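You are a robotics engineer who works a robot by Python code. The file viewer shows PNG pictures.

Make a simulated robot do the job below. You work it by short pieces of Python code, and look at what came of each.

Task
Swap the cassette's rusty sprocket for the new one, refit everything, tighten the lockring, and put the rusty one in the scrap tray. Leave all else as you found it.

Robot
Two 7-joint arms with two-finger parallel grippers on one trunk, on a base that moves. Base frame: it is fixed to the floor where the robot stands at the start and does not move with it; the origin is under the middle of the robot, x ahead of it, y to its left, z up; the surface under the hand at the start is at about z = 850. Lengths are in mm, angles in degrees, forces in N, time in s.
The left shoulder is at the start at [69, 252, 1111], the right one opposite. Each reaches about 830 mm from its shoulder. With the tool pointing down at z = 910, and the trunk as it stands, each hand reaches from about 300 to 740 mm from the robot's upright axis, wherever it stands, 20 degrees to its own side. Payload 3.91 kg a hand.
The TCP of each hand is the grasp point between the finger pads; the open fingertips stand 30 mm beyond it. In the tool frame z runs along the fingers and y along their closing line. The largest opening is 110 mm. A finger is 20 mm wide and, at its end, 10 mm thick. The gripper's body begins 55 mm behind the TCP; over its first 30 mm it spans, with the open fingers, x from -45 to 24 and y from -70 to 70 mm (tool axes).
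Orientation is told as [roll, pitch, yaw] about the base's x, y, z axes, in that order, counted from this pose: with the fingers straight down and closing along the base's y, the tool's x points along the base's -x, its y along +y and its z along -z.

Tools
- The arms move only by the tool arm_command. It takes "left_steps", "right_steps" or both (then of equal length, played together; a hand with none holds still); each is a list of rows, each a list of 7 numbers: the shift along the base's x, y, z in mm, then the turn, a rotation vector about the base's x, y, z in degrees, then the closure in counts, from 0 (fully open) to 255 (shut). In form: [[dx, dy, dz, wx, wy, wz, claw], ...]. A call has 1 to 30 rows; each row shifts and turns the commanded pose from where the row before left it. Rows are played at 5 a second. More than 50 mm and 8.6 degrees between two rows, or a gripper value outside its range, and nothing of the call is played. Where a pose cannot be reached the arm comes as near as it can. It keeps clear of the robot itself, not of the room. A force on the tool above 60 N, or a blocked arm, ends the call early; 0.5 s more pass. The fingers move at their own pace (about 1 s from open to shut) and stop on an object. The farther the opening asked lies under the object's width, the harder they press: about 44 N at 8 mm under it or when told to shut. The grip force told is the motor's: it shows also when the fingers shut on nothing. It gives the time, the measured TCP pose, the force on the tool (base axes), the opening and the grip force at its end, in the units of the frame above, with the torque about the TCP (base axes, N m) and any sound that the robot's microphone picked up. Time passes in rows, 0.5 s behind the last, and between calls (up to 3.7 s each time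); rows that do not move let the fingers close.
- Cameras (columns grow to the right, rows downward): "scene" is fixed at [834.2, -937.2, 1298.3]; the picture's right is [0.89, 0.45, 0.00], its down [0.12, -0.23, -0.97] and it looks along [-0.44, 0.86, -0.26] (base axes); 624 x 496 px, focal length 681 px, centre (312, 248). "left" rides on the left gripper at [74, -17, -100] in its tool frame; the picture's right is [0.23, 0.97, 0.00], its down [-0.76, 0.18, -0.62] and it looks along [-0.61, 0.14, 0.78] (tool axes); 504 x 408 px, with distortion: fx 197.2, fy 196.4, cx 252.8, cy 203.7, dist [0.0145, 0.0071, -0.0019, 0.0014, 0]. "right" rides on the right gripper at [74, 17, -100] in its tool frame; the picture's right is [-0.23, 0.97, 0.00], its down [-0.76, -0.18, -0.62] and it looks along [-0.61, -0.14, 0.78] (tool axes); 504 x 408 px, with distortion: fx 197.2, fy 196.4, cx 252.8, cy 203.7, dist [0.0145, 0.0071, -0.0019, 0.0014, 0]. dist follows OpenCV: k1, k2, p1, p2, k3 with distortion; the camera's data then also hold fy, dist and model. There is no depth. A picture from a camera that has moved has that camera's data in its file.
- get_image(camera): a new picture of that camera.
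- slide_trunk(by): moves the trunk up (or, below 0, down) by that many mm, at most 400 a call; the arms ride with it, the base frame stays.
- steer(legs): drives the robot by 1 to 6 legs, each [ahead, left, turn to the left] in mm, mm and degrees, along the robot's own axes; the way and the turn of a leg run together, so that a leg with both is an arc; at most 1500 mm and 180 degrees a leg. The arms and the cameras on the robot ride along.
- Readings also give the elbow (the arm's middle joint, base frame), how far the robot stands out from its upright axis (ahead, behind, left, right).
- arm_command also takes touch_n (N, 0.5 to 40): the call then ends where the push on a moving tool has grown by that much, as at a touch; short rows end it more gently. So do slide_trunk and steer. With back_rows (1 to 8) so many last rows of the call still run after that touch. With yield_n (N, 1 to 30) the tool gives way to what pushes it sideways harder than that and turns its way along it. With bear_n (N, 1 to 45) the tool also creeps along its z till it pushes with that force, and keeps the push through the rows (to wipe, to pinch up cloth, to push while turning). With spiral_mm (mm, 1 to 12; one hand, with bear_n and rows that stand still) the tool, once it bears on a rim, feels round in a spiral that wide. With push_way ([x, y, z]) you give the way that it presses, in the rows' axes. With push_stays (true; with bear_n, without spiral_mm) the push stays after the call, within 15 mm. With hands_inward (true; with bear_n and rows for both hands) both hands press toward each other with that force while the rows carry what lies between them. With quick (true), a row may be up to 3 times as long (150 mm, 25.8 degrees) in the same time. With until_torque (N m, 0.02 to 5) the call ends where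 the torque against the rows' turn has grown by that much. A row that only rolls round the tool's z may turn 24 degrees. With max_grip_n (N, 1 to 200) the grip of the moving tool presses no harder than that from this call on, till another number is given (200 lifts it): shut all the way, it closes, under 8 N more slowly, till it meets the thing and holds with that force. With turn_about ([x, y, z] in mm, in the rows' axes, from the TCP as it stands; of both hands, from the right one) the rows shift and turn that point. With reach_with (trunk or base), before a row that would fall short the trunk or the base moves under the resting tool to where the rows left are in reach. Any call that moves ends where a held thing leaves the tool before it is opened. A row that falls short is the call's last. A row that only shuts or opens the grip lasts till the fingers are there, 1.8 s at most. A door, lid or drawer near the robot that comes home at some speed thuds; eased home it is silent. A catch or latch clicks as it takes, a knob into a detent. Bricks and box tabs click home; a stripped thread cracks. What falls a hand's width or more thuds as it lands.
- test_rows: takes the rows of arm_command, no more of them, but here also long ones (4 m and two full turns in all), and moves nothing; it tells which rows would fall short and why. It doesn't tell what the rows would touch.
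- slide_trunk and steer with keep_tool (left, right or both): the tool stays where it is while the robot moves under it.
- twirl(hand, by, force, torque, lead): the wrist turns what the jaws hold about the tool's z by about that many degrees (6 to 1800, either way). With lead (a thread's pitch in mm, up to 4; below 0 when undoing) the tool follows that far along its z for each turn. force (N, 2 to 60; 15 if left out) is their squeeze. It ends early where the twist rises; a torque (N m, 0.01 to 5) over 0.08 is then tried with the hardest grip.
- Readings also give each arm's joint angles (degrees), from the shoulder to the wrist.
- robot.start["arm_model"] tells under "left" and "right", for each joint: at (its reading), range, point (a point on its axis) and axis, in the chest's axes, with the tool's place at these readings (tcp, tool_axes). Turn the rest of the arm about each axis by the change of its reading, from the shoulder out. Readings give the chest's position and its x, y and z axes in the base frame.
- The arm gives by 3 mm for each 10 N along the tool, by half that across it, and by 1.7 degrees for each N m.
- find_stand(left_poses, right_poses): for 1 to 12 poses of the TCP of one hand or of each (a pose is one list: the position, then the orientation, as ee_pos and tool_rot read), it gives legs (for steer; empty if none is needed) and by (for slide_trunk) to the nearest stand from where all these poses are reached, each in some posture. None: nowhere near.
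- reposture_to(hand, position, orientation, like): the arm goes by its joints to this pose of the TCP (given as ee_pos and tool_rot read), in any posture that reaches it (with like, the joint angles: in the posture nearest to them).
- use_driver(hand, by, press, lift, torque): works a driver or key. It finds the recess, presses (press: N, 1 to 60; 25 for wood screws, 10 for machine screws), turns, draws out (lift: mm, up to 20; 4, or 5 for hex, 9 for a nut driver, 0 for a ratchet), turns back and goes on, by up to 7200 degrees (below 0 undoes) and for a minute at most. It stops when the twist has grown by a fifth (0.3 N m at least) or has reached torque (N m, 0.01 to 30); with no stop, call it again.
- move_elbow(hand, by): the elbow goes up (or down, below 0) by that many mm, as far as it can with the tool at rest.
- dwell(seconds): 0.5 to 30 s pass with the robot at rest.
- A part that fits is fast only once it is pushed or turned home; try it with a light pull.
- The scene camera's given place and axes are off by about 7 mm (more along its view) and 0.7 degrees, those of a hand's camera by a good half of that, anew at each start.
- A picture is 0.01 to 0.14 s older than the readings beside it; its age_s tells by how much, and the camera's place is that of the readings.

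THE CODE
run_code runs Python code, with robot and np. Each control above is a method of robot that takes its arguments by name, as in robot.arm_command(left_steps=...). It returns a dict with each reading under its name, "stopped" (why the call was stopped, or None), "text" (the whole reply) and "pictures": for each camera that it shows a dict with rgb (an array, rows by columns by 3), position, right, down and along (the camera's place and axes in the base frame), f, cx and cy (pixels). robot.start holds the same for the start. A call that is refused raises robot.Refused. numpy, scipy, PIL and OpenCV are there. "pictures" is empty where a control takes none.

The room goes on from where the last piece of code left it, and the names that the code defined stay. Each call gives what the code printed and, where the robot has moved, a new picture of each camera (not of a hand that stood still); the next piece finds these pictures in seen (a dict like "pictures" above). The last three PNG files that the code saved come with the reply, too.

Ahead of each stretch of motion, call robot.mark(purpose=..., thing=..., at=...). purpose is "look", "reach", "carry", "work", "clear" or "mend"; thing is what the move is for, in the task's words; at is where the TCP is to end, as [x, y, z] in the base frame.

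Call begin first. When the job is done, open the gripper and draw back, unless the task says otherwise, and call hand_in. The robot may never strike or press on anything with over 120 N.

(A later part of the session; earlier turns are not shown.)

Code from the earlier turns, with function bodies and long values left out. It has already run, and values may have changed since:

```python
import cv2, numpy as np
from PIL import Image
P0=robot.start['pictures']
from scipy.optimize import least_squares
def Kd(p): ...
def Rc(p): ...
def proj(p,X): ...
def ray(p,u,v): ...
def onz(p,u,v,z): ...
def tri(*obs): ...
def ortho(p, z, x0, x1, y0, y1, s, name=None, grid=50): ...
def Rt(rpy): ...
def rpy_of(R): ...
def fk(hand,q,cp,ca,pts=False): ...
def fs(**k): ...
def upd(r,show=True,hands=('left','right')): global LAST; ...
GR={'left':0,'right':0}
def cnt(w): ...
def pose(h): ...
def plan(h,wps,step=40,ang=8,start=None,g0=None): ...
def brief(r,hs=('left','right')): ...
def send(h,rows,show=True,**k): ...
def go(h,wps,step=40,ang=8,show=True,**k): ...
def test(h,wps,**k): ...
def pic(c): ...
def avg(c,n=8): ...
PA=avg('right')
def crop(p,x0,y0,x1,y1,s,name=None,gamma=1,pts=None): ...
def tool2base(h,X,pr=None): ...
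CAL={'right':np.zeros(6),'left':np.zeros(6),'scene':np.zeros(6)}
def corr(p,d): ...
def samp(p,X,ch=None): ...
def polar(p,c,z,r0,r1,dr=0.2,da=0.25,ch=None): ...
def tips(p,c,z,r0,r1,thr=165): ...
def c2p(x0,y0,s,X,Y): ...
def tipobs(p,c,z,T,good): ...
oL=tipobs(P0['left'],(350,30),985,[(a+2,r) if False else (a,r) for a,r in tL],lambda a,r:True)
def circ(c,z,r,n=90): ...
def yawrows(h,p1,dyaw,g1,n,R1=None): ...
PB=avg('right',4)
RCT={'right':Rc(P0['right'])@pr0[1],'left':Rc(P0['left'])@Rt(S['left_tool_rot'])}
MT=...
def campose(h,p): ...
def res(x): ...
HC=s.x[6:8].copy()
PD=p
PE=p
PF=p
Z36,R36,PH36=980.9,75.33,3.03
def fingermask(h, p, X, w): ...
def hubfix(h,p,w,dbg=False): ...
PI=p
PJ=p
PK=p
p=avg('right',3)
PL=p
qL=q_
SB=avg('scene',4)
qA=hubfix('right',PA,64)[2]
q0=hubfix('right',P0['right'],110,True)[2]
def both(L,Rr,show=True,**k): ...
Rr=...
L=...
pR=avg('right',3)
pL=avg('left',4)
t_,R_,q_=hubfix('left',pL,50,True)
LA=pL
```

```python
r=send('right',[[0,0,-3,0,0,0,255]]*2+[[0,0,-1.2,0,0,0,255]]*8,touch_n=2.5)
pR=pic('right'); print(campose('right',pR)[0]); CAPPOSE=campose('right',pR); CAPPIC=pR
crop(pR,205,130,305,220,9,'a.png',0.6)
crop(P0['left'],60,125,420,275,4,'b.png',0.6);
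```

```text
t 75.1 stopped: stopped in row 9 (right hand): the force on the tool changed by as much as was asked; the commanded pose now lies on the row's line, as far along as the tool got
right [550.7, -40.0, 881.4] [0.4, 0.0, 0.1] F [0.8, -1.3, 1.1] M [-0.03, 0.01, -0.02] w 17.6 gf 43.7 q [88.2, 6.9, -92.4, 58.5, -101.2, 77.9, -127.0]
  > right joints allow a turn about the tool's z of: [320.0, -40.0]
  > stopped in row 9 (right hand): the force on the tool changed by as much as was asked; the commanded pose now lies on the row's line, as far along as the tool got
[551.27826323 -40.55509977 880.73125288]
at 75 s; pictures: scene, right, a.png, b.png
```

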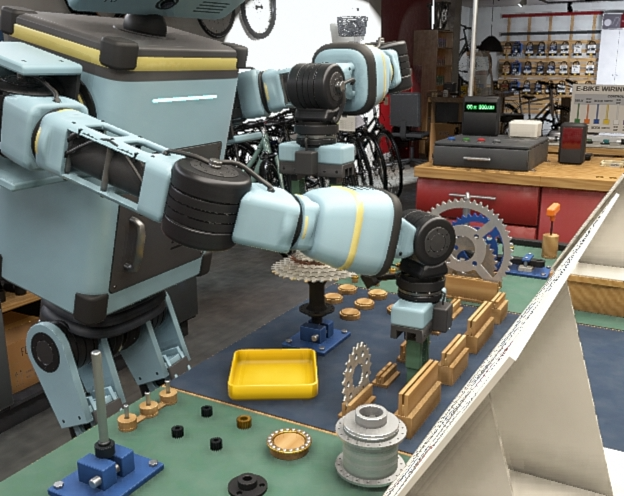

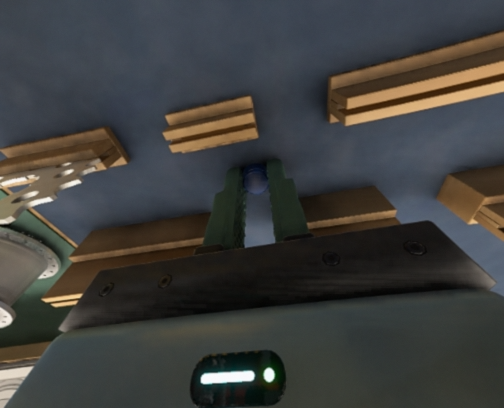

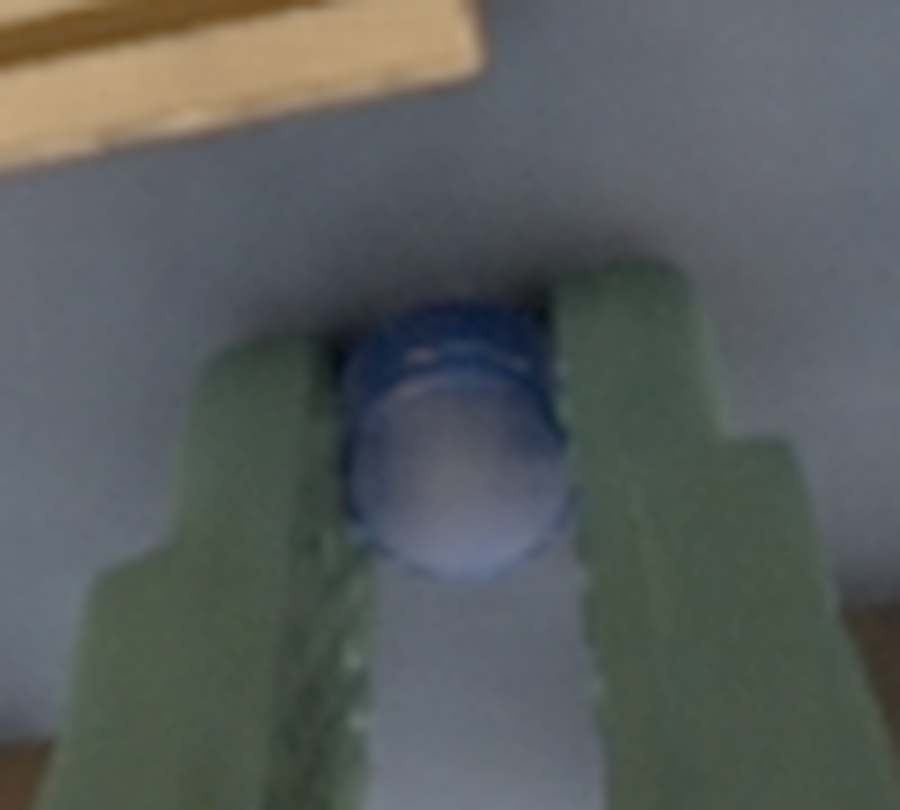

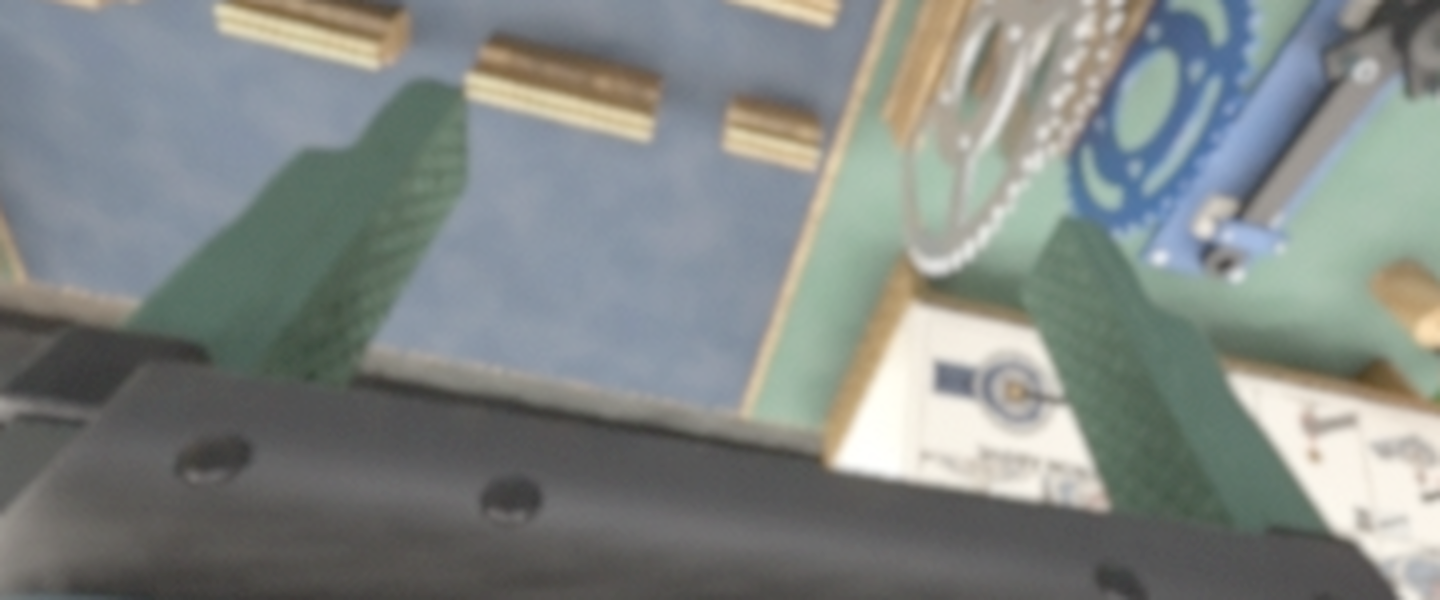

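```python
fingL=[(P0['left'],110.1,(1,-1),c2p(60,125,4,466,88)),(P0['left'],110.1,(-1,-1),c2p(60,125,4,467,188)),(P0['left'],110.1,(1,1),c2p(60,125,4,1062,217)),(P0['left'],110.1,(-1,1),c2p(60,125,4,1022,293)),
(LA,50.0,(1,-1),c2p(165,105,7,379,356)),(LA,50.0,(1,1),c2p(165,105,7,868,468)),(LA,50.0,(-1,1),c2p(165,105,7,818,605))]
qLA=hubfix('left',LA,50)[2]
tLA=tips(qLA,HC,Z36,64,84,150); print(np.round(tLA,1).tolist())
oLA=tipobs(qLA,HC,Z36,tLA,lambda a,r:(a<200 or a>335) and 73.5<r<77)
def resL(x):
    d=x[:6]; out=[]
    for i,(p,o) in enumerate(((LA,oLA),(P0['left'],oL))):
        q=corr(p,d); q['position']=q['position']+x[7+3*i:10+3*i]
        for k,uv in o:
            a=np.radians(PH36+10*k); out+=list((proj(q,[HC[0]+(R36+x[6])*np.cos(a),HC[1]+(R36+x[6])*np.sin(a),Z36])[0]-uv)/0.4)
    for p,w,(sx,sy),uv in fingL:
        out+=list((proj(corr(p,d),tool2base(None,[sx*9.13,sy*(w/2+0.81),30],campose('left',p)))[0]-uv)/0.5)
    out+=list(d[:3]/2.5)+list(d[3:]/0.25)+[x[6]/0.3]+list(x[7:]/1.0)
    return np.array(out)
sL=least_squares(resL,np.r_[CAL['left'],np.zeros(7)]); print(CAL['left'].round(2)); print(sL.x.round(2),np.sqrt(np.mean(sL.fun**2))); print(sL.fun[-27:-13].round(1))
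CAL['left']=sL.x[:6].copy()
t_,R_,q_=hubfix('left',LA,50,True); print(t_.round(2),rpy_of(R_).round(2))
```

```text
[[3.0, 76.0], [13.0, 75.8], [23.0, 76.1], [33.0, 75.8], [43.0, 75.9], [53.0, 75.9], [63.0, 75.9], [73.0, 75.7], [83.0, 75.6], [93.0, 75.5], [103.0, 75.5], [113.2, 75.2], [123.2, 75.1], [133.2, 75.2], [143.2, 75.2], [153.2, 75.0], [163.2, 75.3], [173.5, 75.3], [183.2, 75.2], [193.5, 75.0], [203.5, 75.3], [213.2, 75.3], [223.0, 75.1], [253.3, 74.3], [263.2, 75.0], [273.2, 74.7], [283.2, 74.6], [293.0, 75.0], [303.5, 75.0], [343.0, 75.7], [353.0, 75.9]]
[ 3.27  1.6  -1.5  -0.01 -0.18  0.03]
[ 4.73  0.73 -0.42 -0.01  0.1  -0.01 -0.05 -2.18  0.24 -0.62  0.62 -0.3   0.43] 0.8141445259013067
[-0.6  1.7 -0.3 -2.6  1.2  0.   1.1 -0.9  1.5  2.6 -0.3 -0.5 -1.3 -0.6]
29 teeth, rms 0.177 off [-2.    0.41  0.22]
[ 353.84   27.18 1082.27] [ -0.1    0.04 -89.97]
at 75 s; pictures: none, as the robot has not moved
```

```python
robot.mark(purpose='reach',thing='lockring',at=[353.3,27.7,1048.5])
g=cnt(34)
Rr=[[0,0,0.3,0,0,0,g],[0,0,0,0,0,0,g]]+plan('right',[([551,-40,905],[0,0,0],g,2),([548,-42,985],None,g,3),([500,-110,1080],None,cnt(45),4),([440,-160,1130],None,cnt(56),4)],g0=g)
L=[[0,0,0,0,0,0,cnt(50)]]*5+[[-0.6/4,0.5/4,-6,0,0,0,cnt(48)]]*4+[[0,0,-3,0,0,0,cnt(46)]]*2+[[0,0,-1.6,0,0,0,cnt(46)]]*2
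print(both(L,Rr,test=True))
r=both(L,Rr)
pL=pic('left'); t_,R_,q_=hubfix('left',pL,46,True); print(t_.round(2),rpy_of(R_).round(2))
crop(pL,190,110,320,220,8,'a.png',0.7)
crop(avg('scene',3),280,190,355,275,12,'b.png',0.7)
pR=avg('right',3); crop(pR,180,60,380,200,6,'c.png',0.8); RW=pR
```

```text
every row is in reach
t 78.8 stopped: None
left [352.0, 25.8, 1049.0] [-0.1, -0.1, -90.1] F [-0.7, 0.6, 0.4] M [-0.02, -0.03, -0.02] w 46.2 gf 0.1 q [112.4, 19.1, -97.3, 114.6, 95.4, -82.5, 4.6]
right [440.0, -158.8, 1130.8] [-0.1, 0.0, 0.0] F [0.4, -0.2, -0.3] M [0.01, -0.01, 0.0] w 55.8 gf 0.0 q [107.9, 37.5, -79.4, 106.3, -83.2, 101.5, -110.3]
  > left joints allow a turn about the tool's z of: [170.0, -170.0]
  > right joints allow a turn about the tool's z of: [280.0, -60.0]
25 teeth, rms 0.192 off [-2.68  2.17  0.1 ]
[ 353.71   26.43 1050.52] [ -0.24   0.09 -89.97]
at 79 s; pictures: scene, right, left, a.png, b.png, c.png
```

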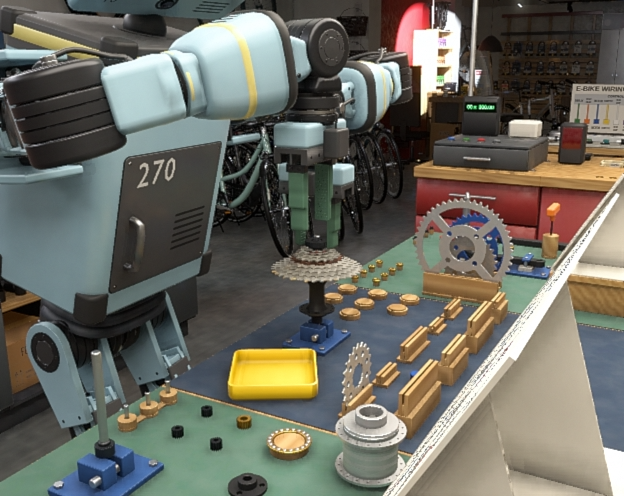

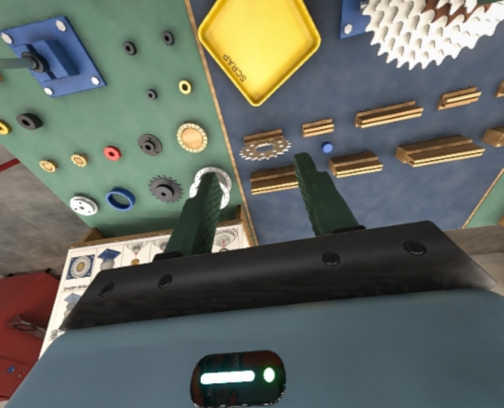

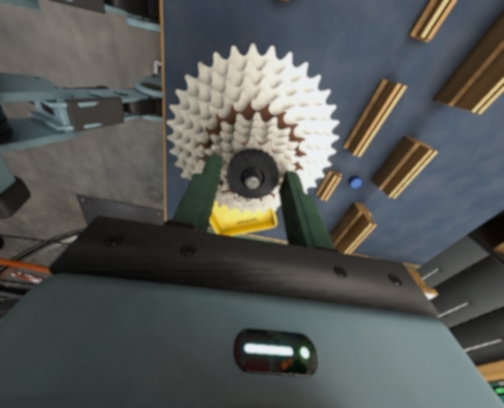

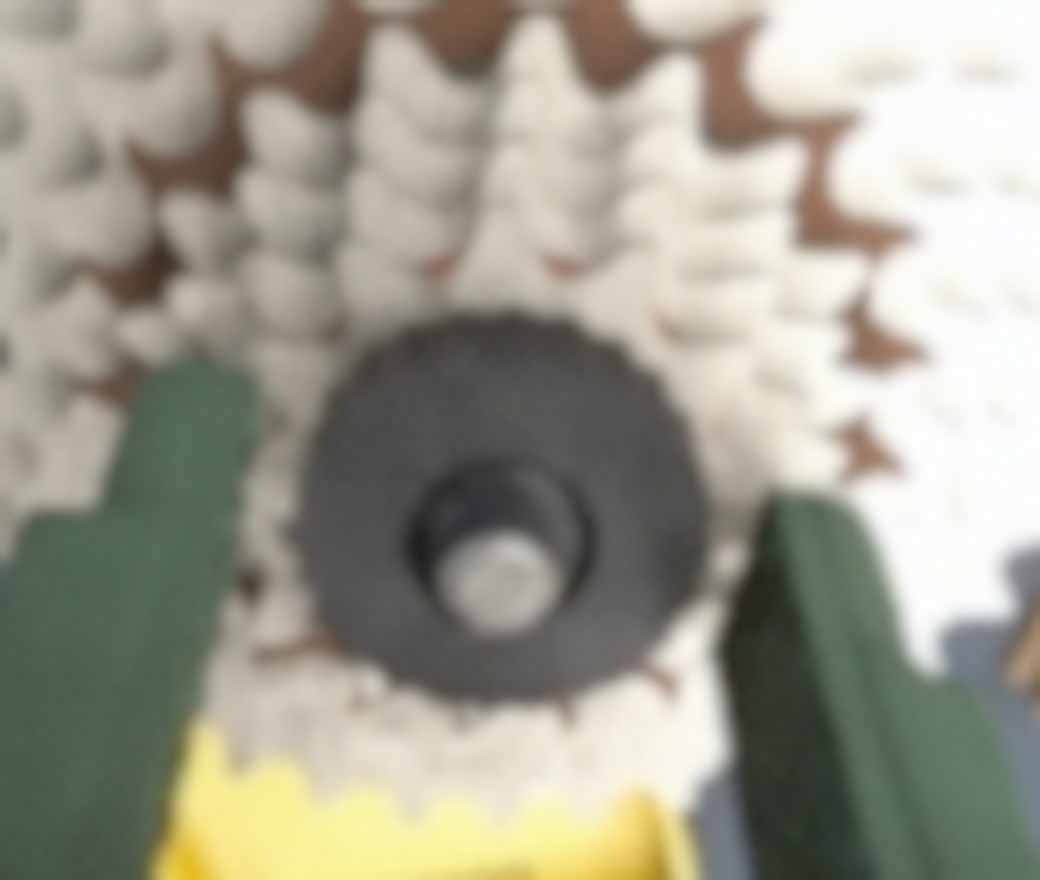

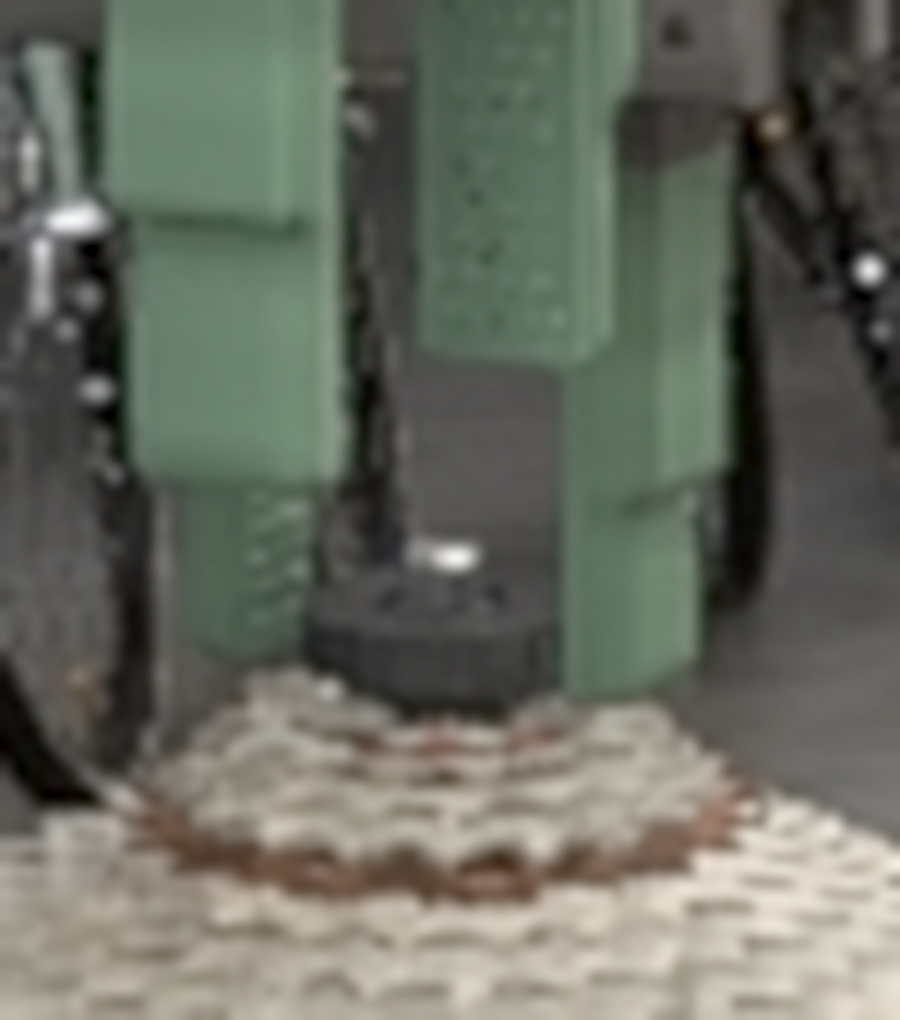

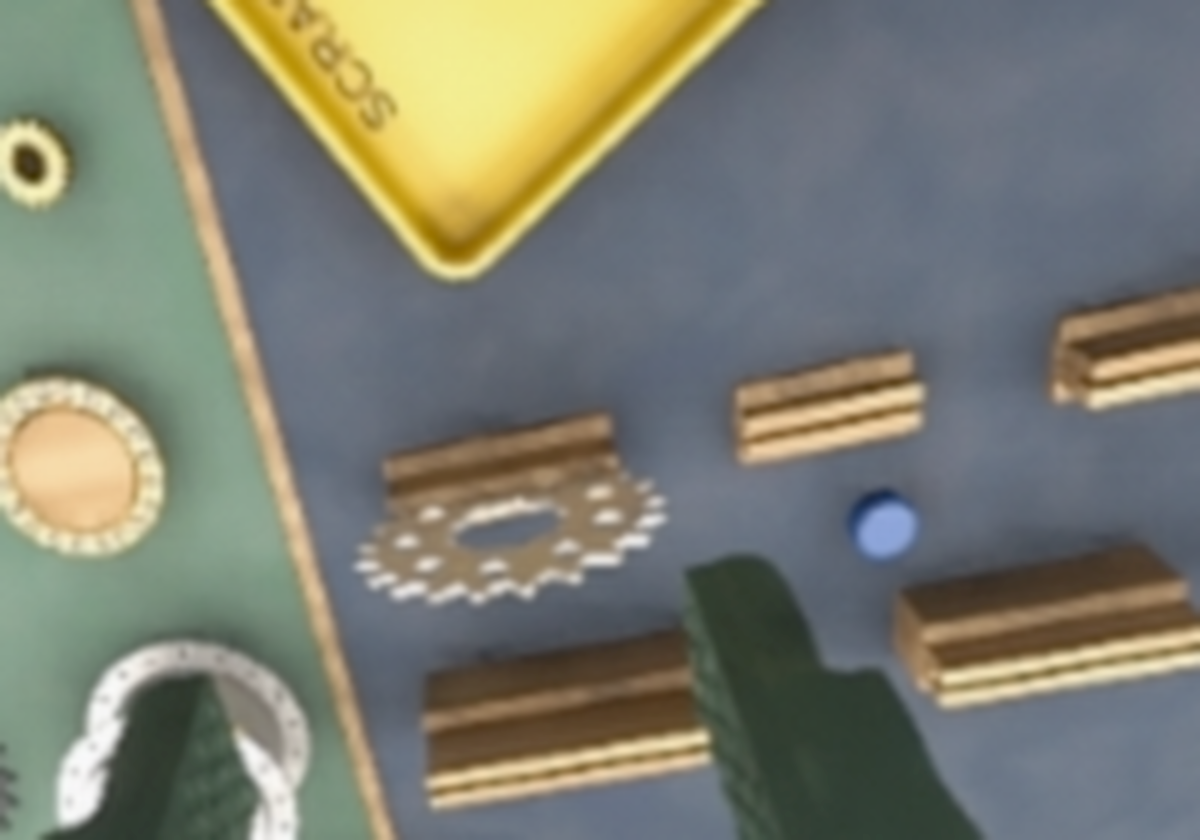

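```python
robot.mark(purpose='work',thing='lockring',at=[353.3,27.7,1050])
r=send('left',[[-0.4,1.2,-1.2,0,0,0,cnt(46)],[0,0,0,0,0,0,cnt(46)],[0,0,0,0,0,0,255]])
r=send('left',[[0,0,0.1,0,0,10,255]]+[[0,0,0.15,0,0,20,255]]*5,until_torque=0.5)
pL=pic('left'); t_,R_,q_=hubfix('left',pL,37,True); print(t_.round(2),rpy_of(R_).round(2)); RING_OFF=(t_,R_,pL)
robot.mark(purpose='carry',thing='lockring',at=[358,218,895])
r=send('left',[[0,0,2,0,0,0,255]]*2+[[0,0,4,0,0,0,255]]*8,touch_n=6)
pL=avg('left',4); t_,R_,q_=hubfix('left',pL,37,True); print(t_.round(2),rpy_of(R_).round(2)); LB=pL
crop(pL,190,100,320,220,8,'a.png',0.7)
crop(avg('scene',3),280,190,355,275,12,'b.png',0.7)
```

```text
t 80.2 stopped: None
left [352.5, 29.3, 1047.0] [-0.1, -0.1, -90.1] F [1.1, 1.1, 0.4] M [0.05, -0.01, 0.01] w 37.7 gf 44.2 q [112.3, 19.5, -97.4, 115.0, 95.2, -82.4, 4.7]
  > left_mean force: [0.8, 0.61, -0.01]
  > right_mean force: [-0.23, 0.15, -0.19]
  > left joints allow a turn about the tool's z of: [170.0, -170.0]
t 81.8 stopped: None
left [352.1, 29.0, 1047.3] [-0.2, 0.0, 20.0] F [2.4, -3.1, 2.2] M [0.11, 0.09, -0.02] w 37.7 gf 43.9 q [115.7, 18.9, -101.0, 115.1, 97.0, -78.8, 114.5]
  > left joints allow a turn about the tool's z of: [280.0, -60.0]
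26 teeth, rms 0.192 off [ 1.57 -3.38  1.74]
[ 352.25   27.57 1049.42] [-0.15 -0.   20.08]
t 82.9 stopped: stopped in row 3 (left hand): the force on the tool changed by as much as was asked; the commanded pose now lies on the row's line, as far along as the tool got
left [352.1, 29.0, 1047.4] [-0.2, -0.1, 20.2] F [3.0, -2.1, 0.0] M [0.03, 0.0, 0.05] w 37.7 gf 44.2 q [115.7, 18.9, -101.0, 115.2, 97.0, -78.9, 114.7]
  > left joints allow a turn about the tool's z of: [280.0, -60.0]
  > stopped in row 3 (left hand): the force on the tool changed by as much as was asked; the commanded pose now lies on the row's line, as far along as the tool got
26 teeth, rms 0.192 off [ 2.43 -2.91  1.1 ]
[ 352.3    27.5  1049.46] [-0.1   0.03 20.25]
at 83 s; pictures: scene, left, a.png, b.png
```

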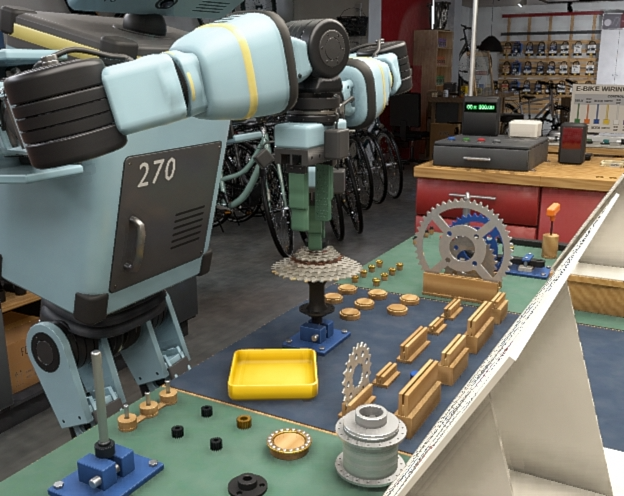

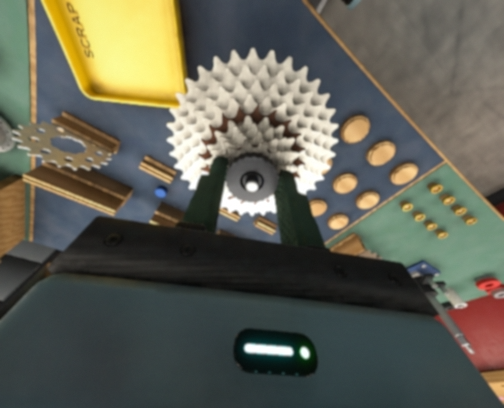

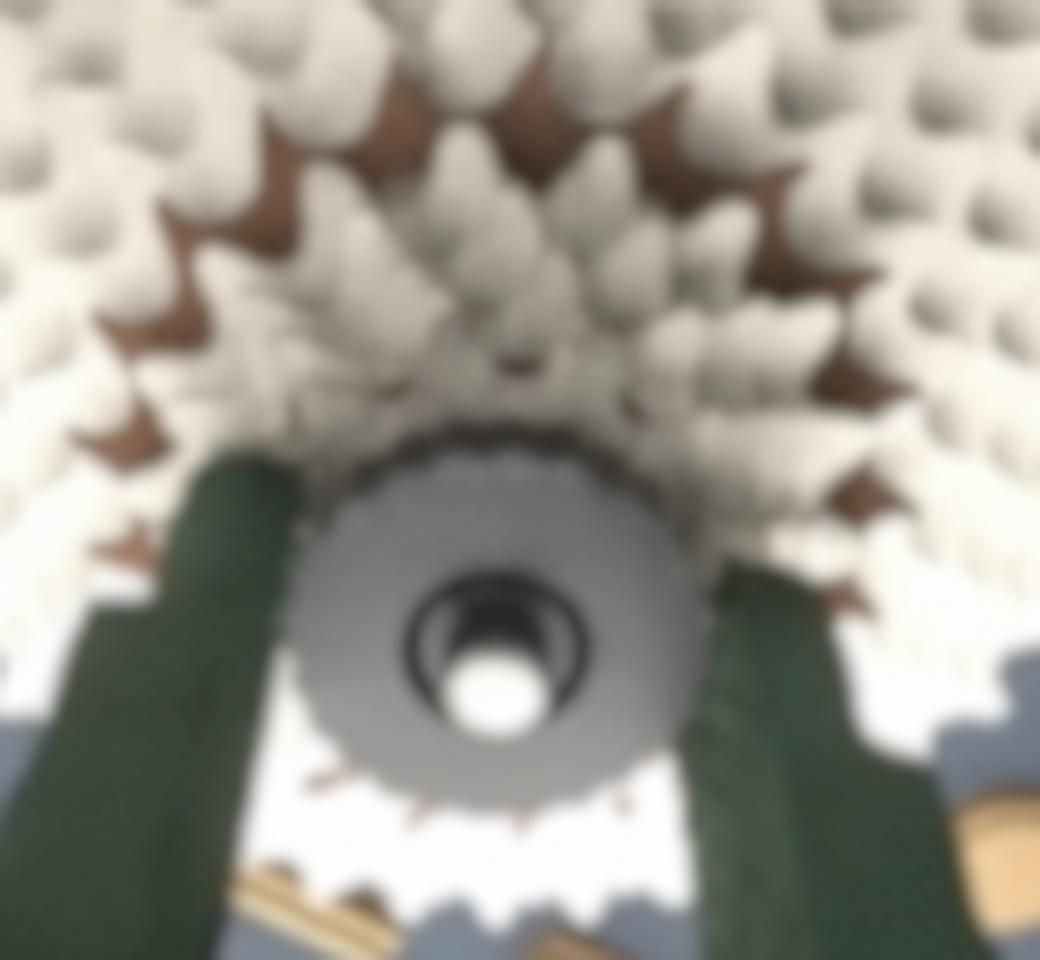

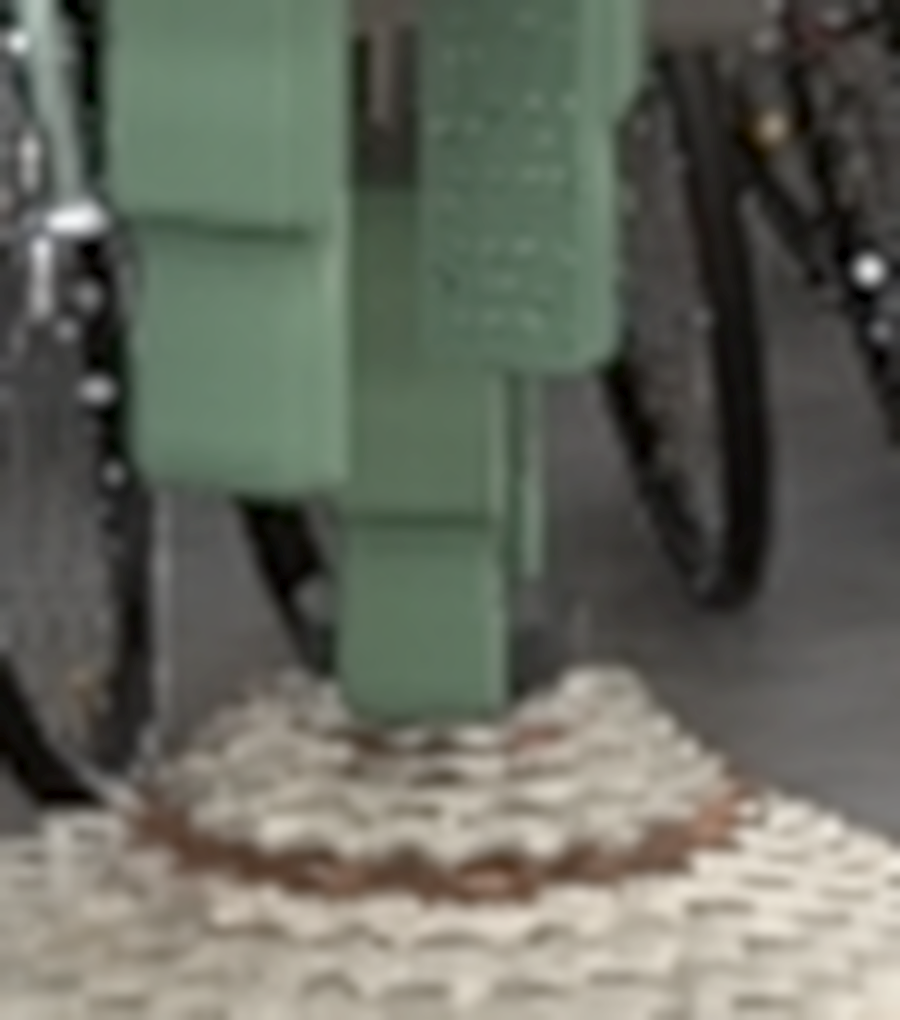

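```python
robot.mark(purpose='work',thing='lockring',at=[353.3,27.7,1050])
r=send('left',[[0.4,-0.3,0.07,0,0,24,255],[0,0,0.07,0,0,24,255]],until_torque=0.5)
if 'pop' not in r['text']:
    g=cnt(46)
    rows=[[0,0,0,0,0,0,g]]+[[0,0,0,0,0,-23,g]]*13+[[0,0,0,0,0,0,255]]
    print(robot.test_rows(left_steps=rows)['text'])
```

```text
t 83.7 stopped: None
left [352.3, 28.8, 1047.5] [0.0, -0.1, 68.0] F [1.3, -2.9, 0.3] M [0.0, -0.02, -0.04] w 37.7 gf 44.1 q [117.1, 18.5, -102.6, 115.0, 97.9, -77.3, 162.2]
  > left joints allow a turn about the tool's z of: [330.0, -10.0]
every row is in reach
at 84 s; pictures: scene, left
```

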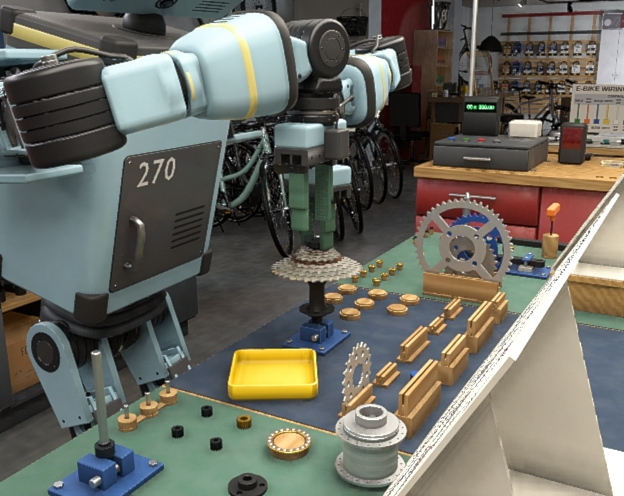

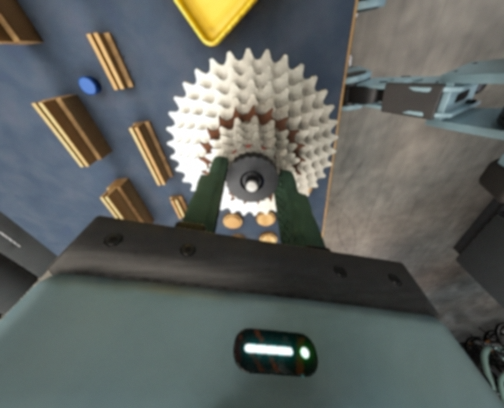

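```python
def lfix(w,dbg=False,n=1):
    p=avg('left',n) if n>1 else pic('left'); t,R,q=hubfix('left',p,w,dbg); print('left fix',t.round(2),rpy_of(R).round(2)); return t,R,q
def rfix(w,dbg=False,n=1):
    p=avg('right',n) if n>1 else pic('right'); t,R,q=hubfix('right',p,w,dbg); print('right fix',t.round(2),rpy_of(R).round(2)); return t,R,q
lfix(37)
r=send('left',rows); lfix(37)
r=send('left',[[0,0,1.0*23/360,0,0,23,255]]*13,until_torque=0.5)
t_,R_,q_=lfix(37)
```

```text
left fix [ 352.37   26.99 1049.67] [-0.25  0.07 68.11]
t 88.1 stopped: None
left [352.1, 29.3, 1047.2] [-0.2, -0.2, 129.1] F [0.2, 0.7, -0.6] M [-0.04, 0.0, 0.04] w 37.4 gf 44.6 q [108.3, 19.6, -93.7, 114.8, 92.9, -86.6, -136.0]
  > left joints allow a turn about the tool's z of: [30.0, -310.0]
Traceback (most recent call last):
  File "code32", line 3, in lfix
    p=avg('left',n) if n>1 else pic('left'); t,R,q=hubfix('left',p,w,dbg); print('left fix',t.round(2),rpy_of(R).round(2)); return t,R,q
                                                   ~~~~~~^^^^^^^^^^^^^^^^
  File "code21", line 31, in hubfix
    s_=least_squares(f,np.r_[off,0],loss='soft_l1'); off=s_.x[:3]
  File "code21", line 30, in f
    return np.r_[((proj(qq,X+E*x[3])-U)/0.3).ravel(),x[3]/0.05,x[:3]/3]
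                   ~~~~^^^^^^^^^^^^^
  File "code2", line 13, in proj
    Y=(X-p['position'])@Rc(p).T
       ~^~~~~~~~~~~~~~
ValueError: operands could not be broadcast together with shapes (1,0) (3,)
at 88 s; pictures: scene, left
```

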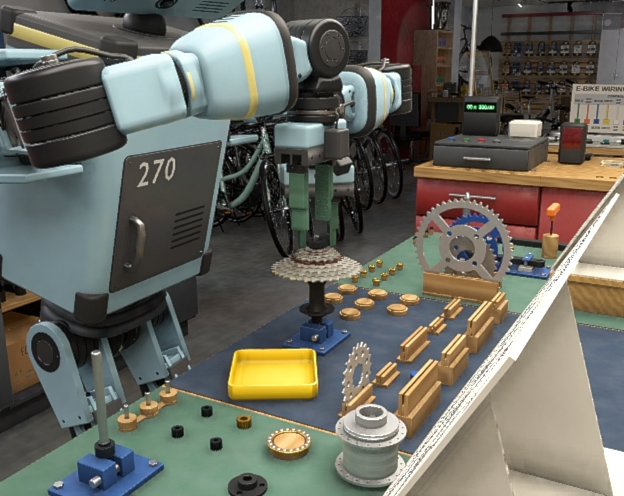

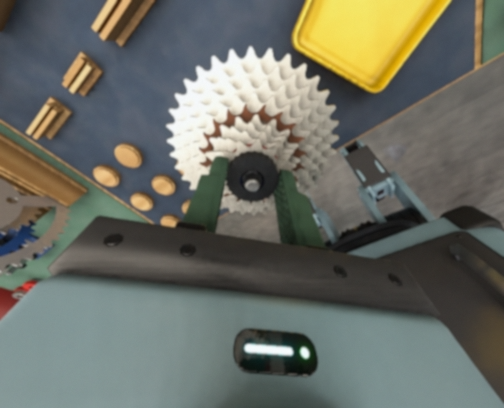

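```python
MT['left']=MT['left']+np.array([0,3.,0]); CAL['left'][:3]+=RCT['left']@np.array([0,-3.,0])
for p in (LA,LB): print(hubfix('left',p,45,True)[0].round(2))
try: lfix(37,True)
except Exception as e: print('fit failed',e)
r=send('left',[[0,0,1.0*23/360,0,0,23,255]]*13,until_torque=0.5)
t_,R_,q_=lfix(37,True)
```

```text
29 teeth, rms 0.177 off [1.   0.41 0.2 ]
[ 353.84   27.17 1082.25]
27 teeth, rms 0.20400000000000001 off [ 1.38 -0.07  1.06]
[ 352.29   27.52 1049.42]
20 teeth, rms 0.153 off [1.94 1.51 0.67]
left fix [ 353.09   27.39 1049.11] [ -0.22  -0.06 129.05]
t 91.1 stopped: None
left [352.7, 28.4, 1049.3] [0.0, -0.3, 68.1] F [1.0, -3.1, -0.9] M [0.07, -0.06, -0.05] w 37.4 gf 43.3 q [117.6, 18.5, -102.8, 115.0, 98.2, -77.3, 162.2]
  > left joints allow a turn about the tool's z of: [330.0, -10.0]
26 teeth, rms 0.201 off [ 2.23 -0.24  1.4 ]
left fix [ 352.89   27.63 1050.15] [-0.08 -0.11 68.14]
at 91 s; pictures: scene, left
```

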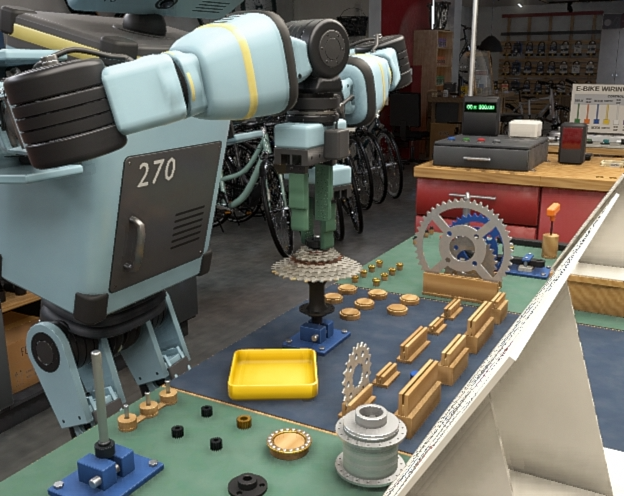

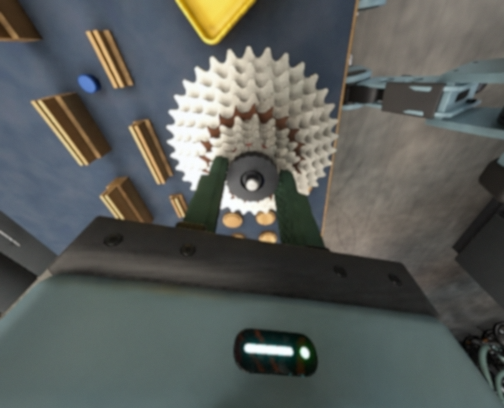

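```python
def pull(h,n=4):
    r=send(h,[[0,0,1.2,0,0,0,255]]*4,touch_n=n); return r['stopped'] is None
def undo_stroke(h,nr=13):
    g=cnt(46)
    send(h,[[0,0,0,0,0,0,g]]+[[0,0,0,0,0,-23,g]]*nr+[[0,0,0,0,0,0,255]],show=False)
    return send(h,[[0,0,1.0*23/360,0,0,23,255]]*nr,until_torque=0.5)
free=pull('left'); print('free',free)
if not free:
    r=undo_stroke('left')
t_,R_,q_=lfix(37,True,3)
Image.fromarray(np.hstack([crop(x,215,140,290,215,10,None,0.7) for x in (LB,q_)])).save('a.png')
```

```text
t 92.4 stopped: stopped in row 4 (left hand): the force on the tool changed by as much as was asked; the commanded pose now lies on the row's line, as far along as the tool got
left [352.6, 28.4, 1049.3] [0.0, -0.3, 68.0] F [2.6, 2.1, 0.2] M [0.07, -0.01, 0.02] w 37.4 gf 43.8 q [117.5, 18.3, -102.7, 114.9, 98.2, -77.4, 162.3]
  > left joints allow a turn about the tool's z of: [330.0, -10.0]
  > stopped in row 4 (left hand): the force on the tool changed by as much as was asked; the commanded pose now lies on the row's line, as far along as the tool got
free False
t 99.5 stopped: None
left [352.6, 27.6, 1050.4] [-0.1, -0.2, 68.1] F [1.0, 3.0, 0.2] M [0.04, 0.01, -0.03] w 37.4 gf 43.9 q [118.1, 18.2, -102.7, 115.0, 98.5, -77.3, 162.5]
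  > left joints allow a turn about the tool's z of: [330.0, -10.0]
26 teeth, rms 0.213 off [ 2.77 -0.01  1.  ]
left fix [ 352.48   26.92 1051.87] [-0.26 -0.1  68.18]
at 99 s; pictures: scene, a.png
```

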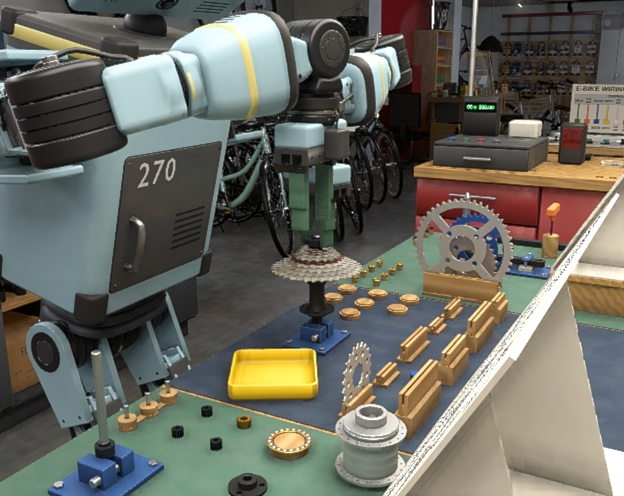

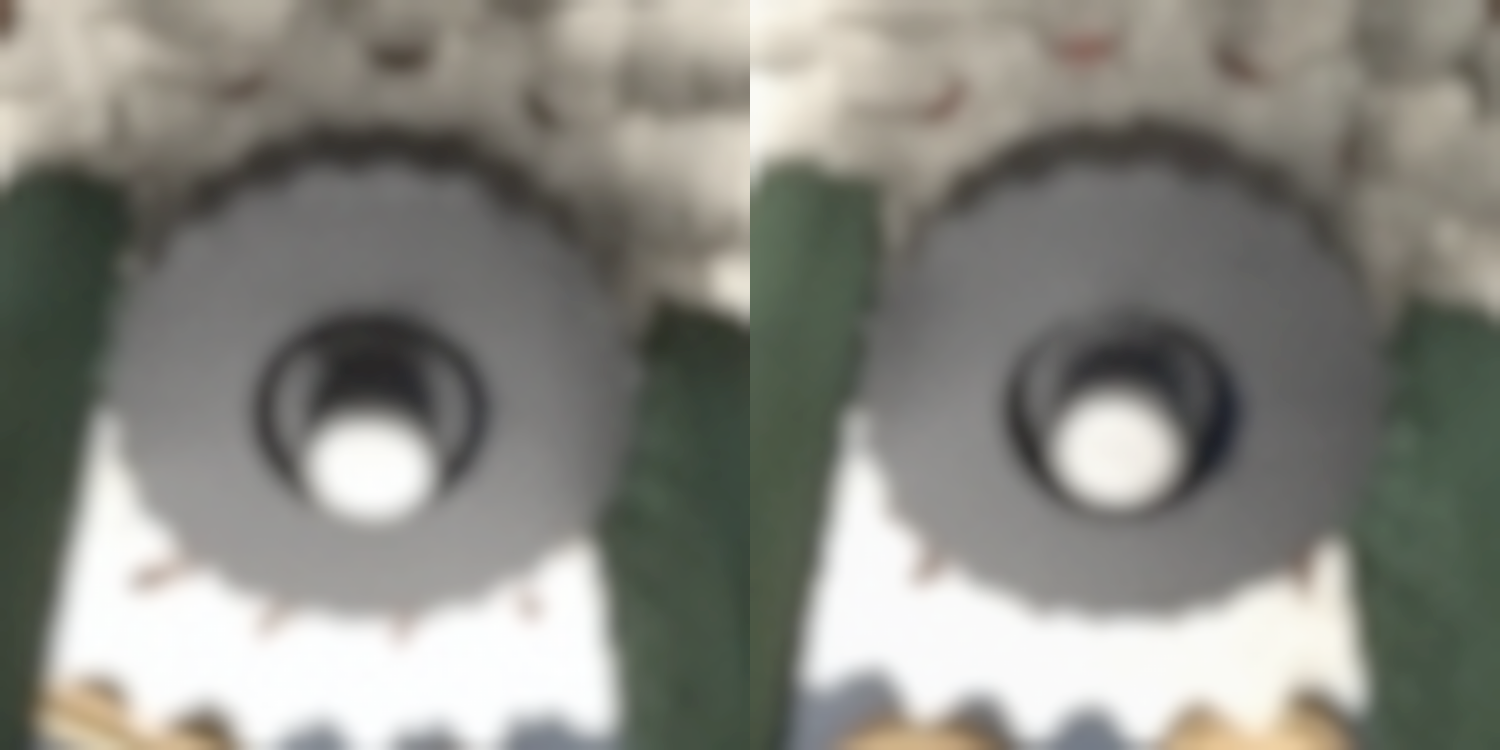

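```python
NT=1436
for i in range(2):
    before=lfix(37)
    free=pull('left'); print('free',free)
    if free: break
    r=undo_stroke('left'); NT+=299
t_,R_,q_=lfix(37,True,3)
Image.fromarray(np.hstack([crop(x,215,140,290,215,10,None,0.7) for x in (LB,q_)])).save('a.png')
crop(avg('scene',3),280,190,355,275,12,'b.png',0.7);
```

```text
left fix [ 352.49   26.9  1051.93] [-0.26 -0.1  68.18]
t 100.5 stopped: None
left [351.9, 28.3, 1054.8] [-0.1, -0.2, 68.1] F [0.3, 0.3, -0.5] M [0.0, -0.03, 0.01] w 37.4 gf 43.8 q [118.5, 18.5, -102.2, 115.2, 99.0, -77.7, 162.4]
  > left joints allow a turn about the tool's z of: [330.0, -10.0]
free True
26 teeth, rms 0.201 off [ 1.71 -0.95  0.86]
left fix [ 351.56   27.17 1056.32] [-0.26 -0.09 68.14]
at 101 s; pictures: scene, left, a.png, b.png
```

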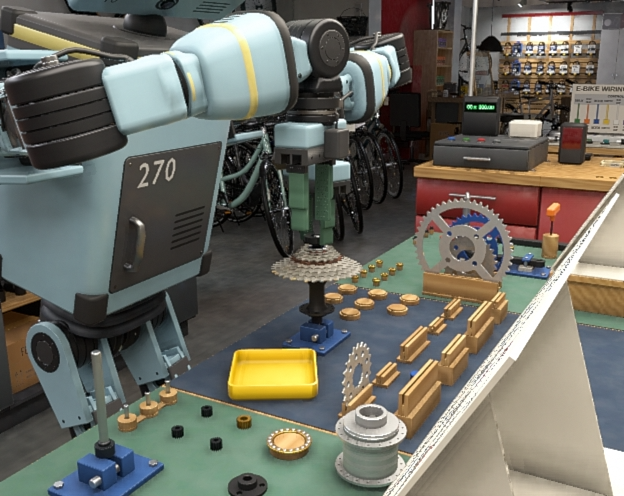

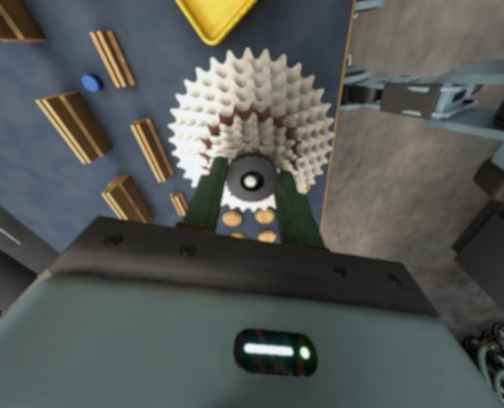

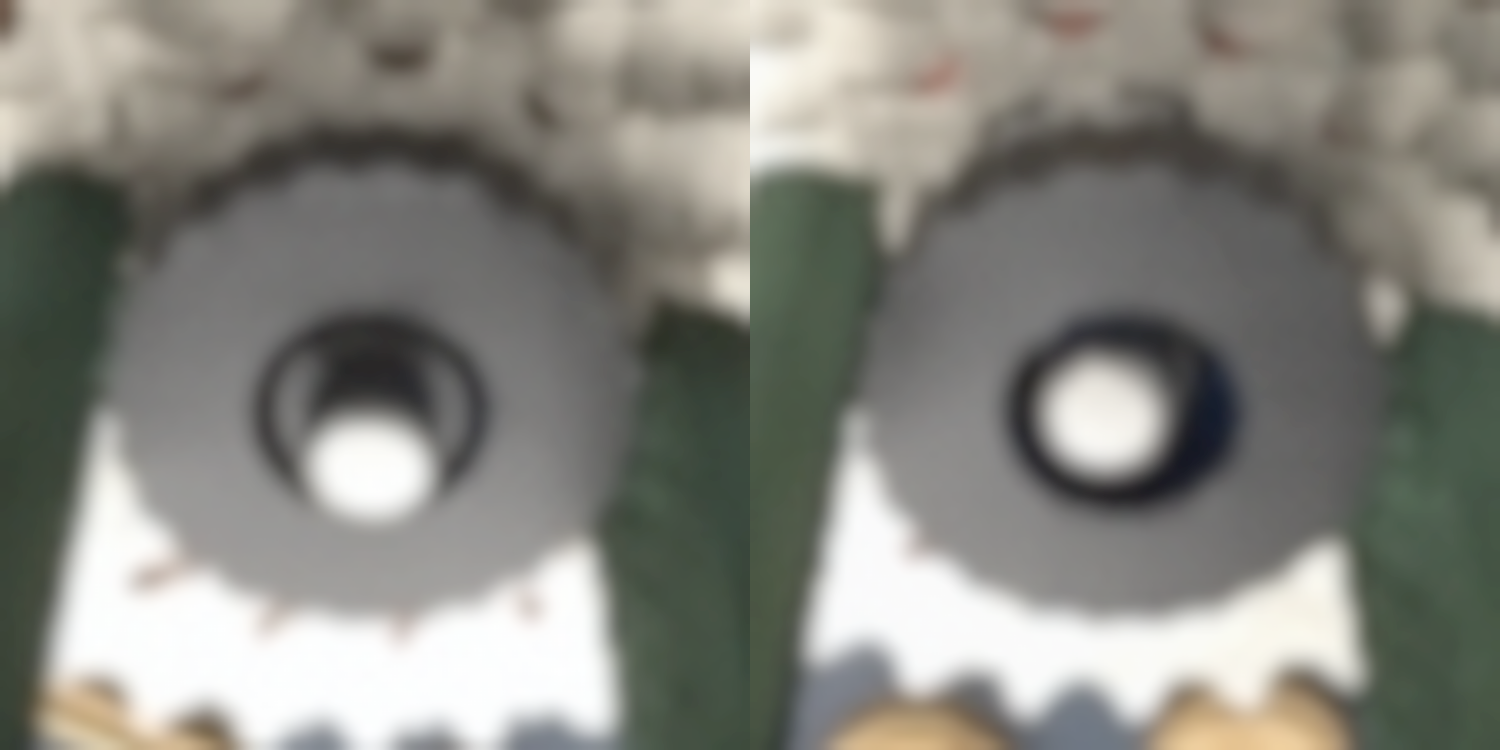

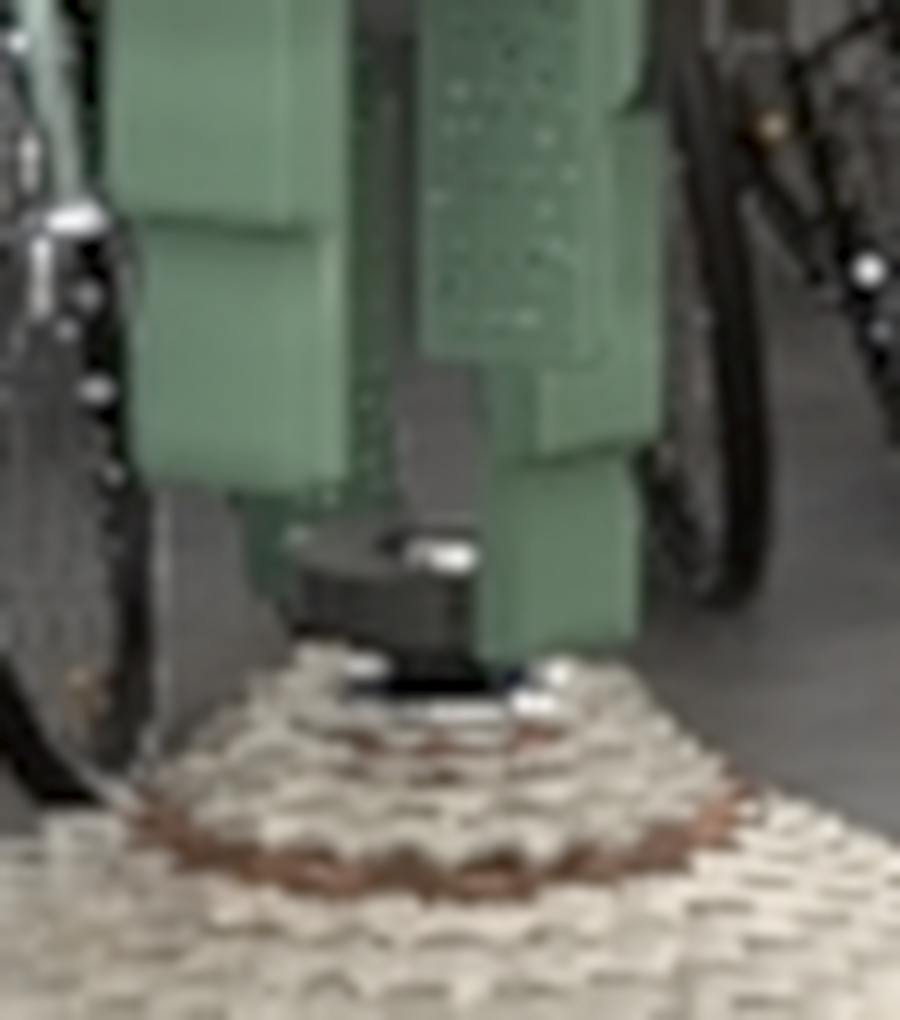

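```python
robot.mark(purpose='carry',thing='lockring',at=[358,218,893])
r=send('left',[[0.8,0.3,3,0,0,0,255],[0.6,0.2,4,0,0,0,255]]+[[0,0,5,0,0,0,255]]*5,touch_n=6)
t_,R_,q_=lfix(37,True,4); LC=q_
crop(q_,195,100,315,220,8,'a.png',0.7)
crop(avg('scene',3),280,190,355,275,12,'b.png',0.7)
Image.fromarray(np.hstack([ortho(q,860,250,470,110,330,3.2,None,grid=20) for q in (qA,hubfix('right',PB,47)[2])])).save('c.png')
```

```text
t 102.3 stopped: None
left [354.8, 28.3, 1086.9] [-0.1, -0.2, 68.1] F [-0.4, 0.2, -0.7] M [0.0, 0.03, -0.01] w 37.4 gf 44.2 q [121.0, 19.2, -99.1, 114.3, 103.0, -80.7, 160.9]
  > left joints allow a turn about the tool's z of: [330.0, -10.0]
24 teeth, rms 0.132 off [3.39 1.17 0.51]
left fix [ 354.14   27.89 1089.63] [-0.24 -0.2  68.17]
at 102 s; pictures: scene, left, a.png, b.png, c.png
```

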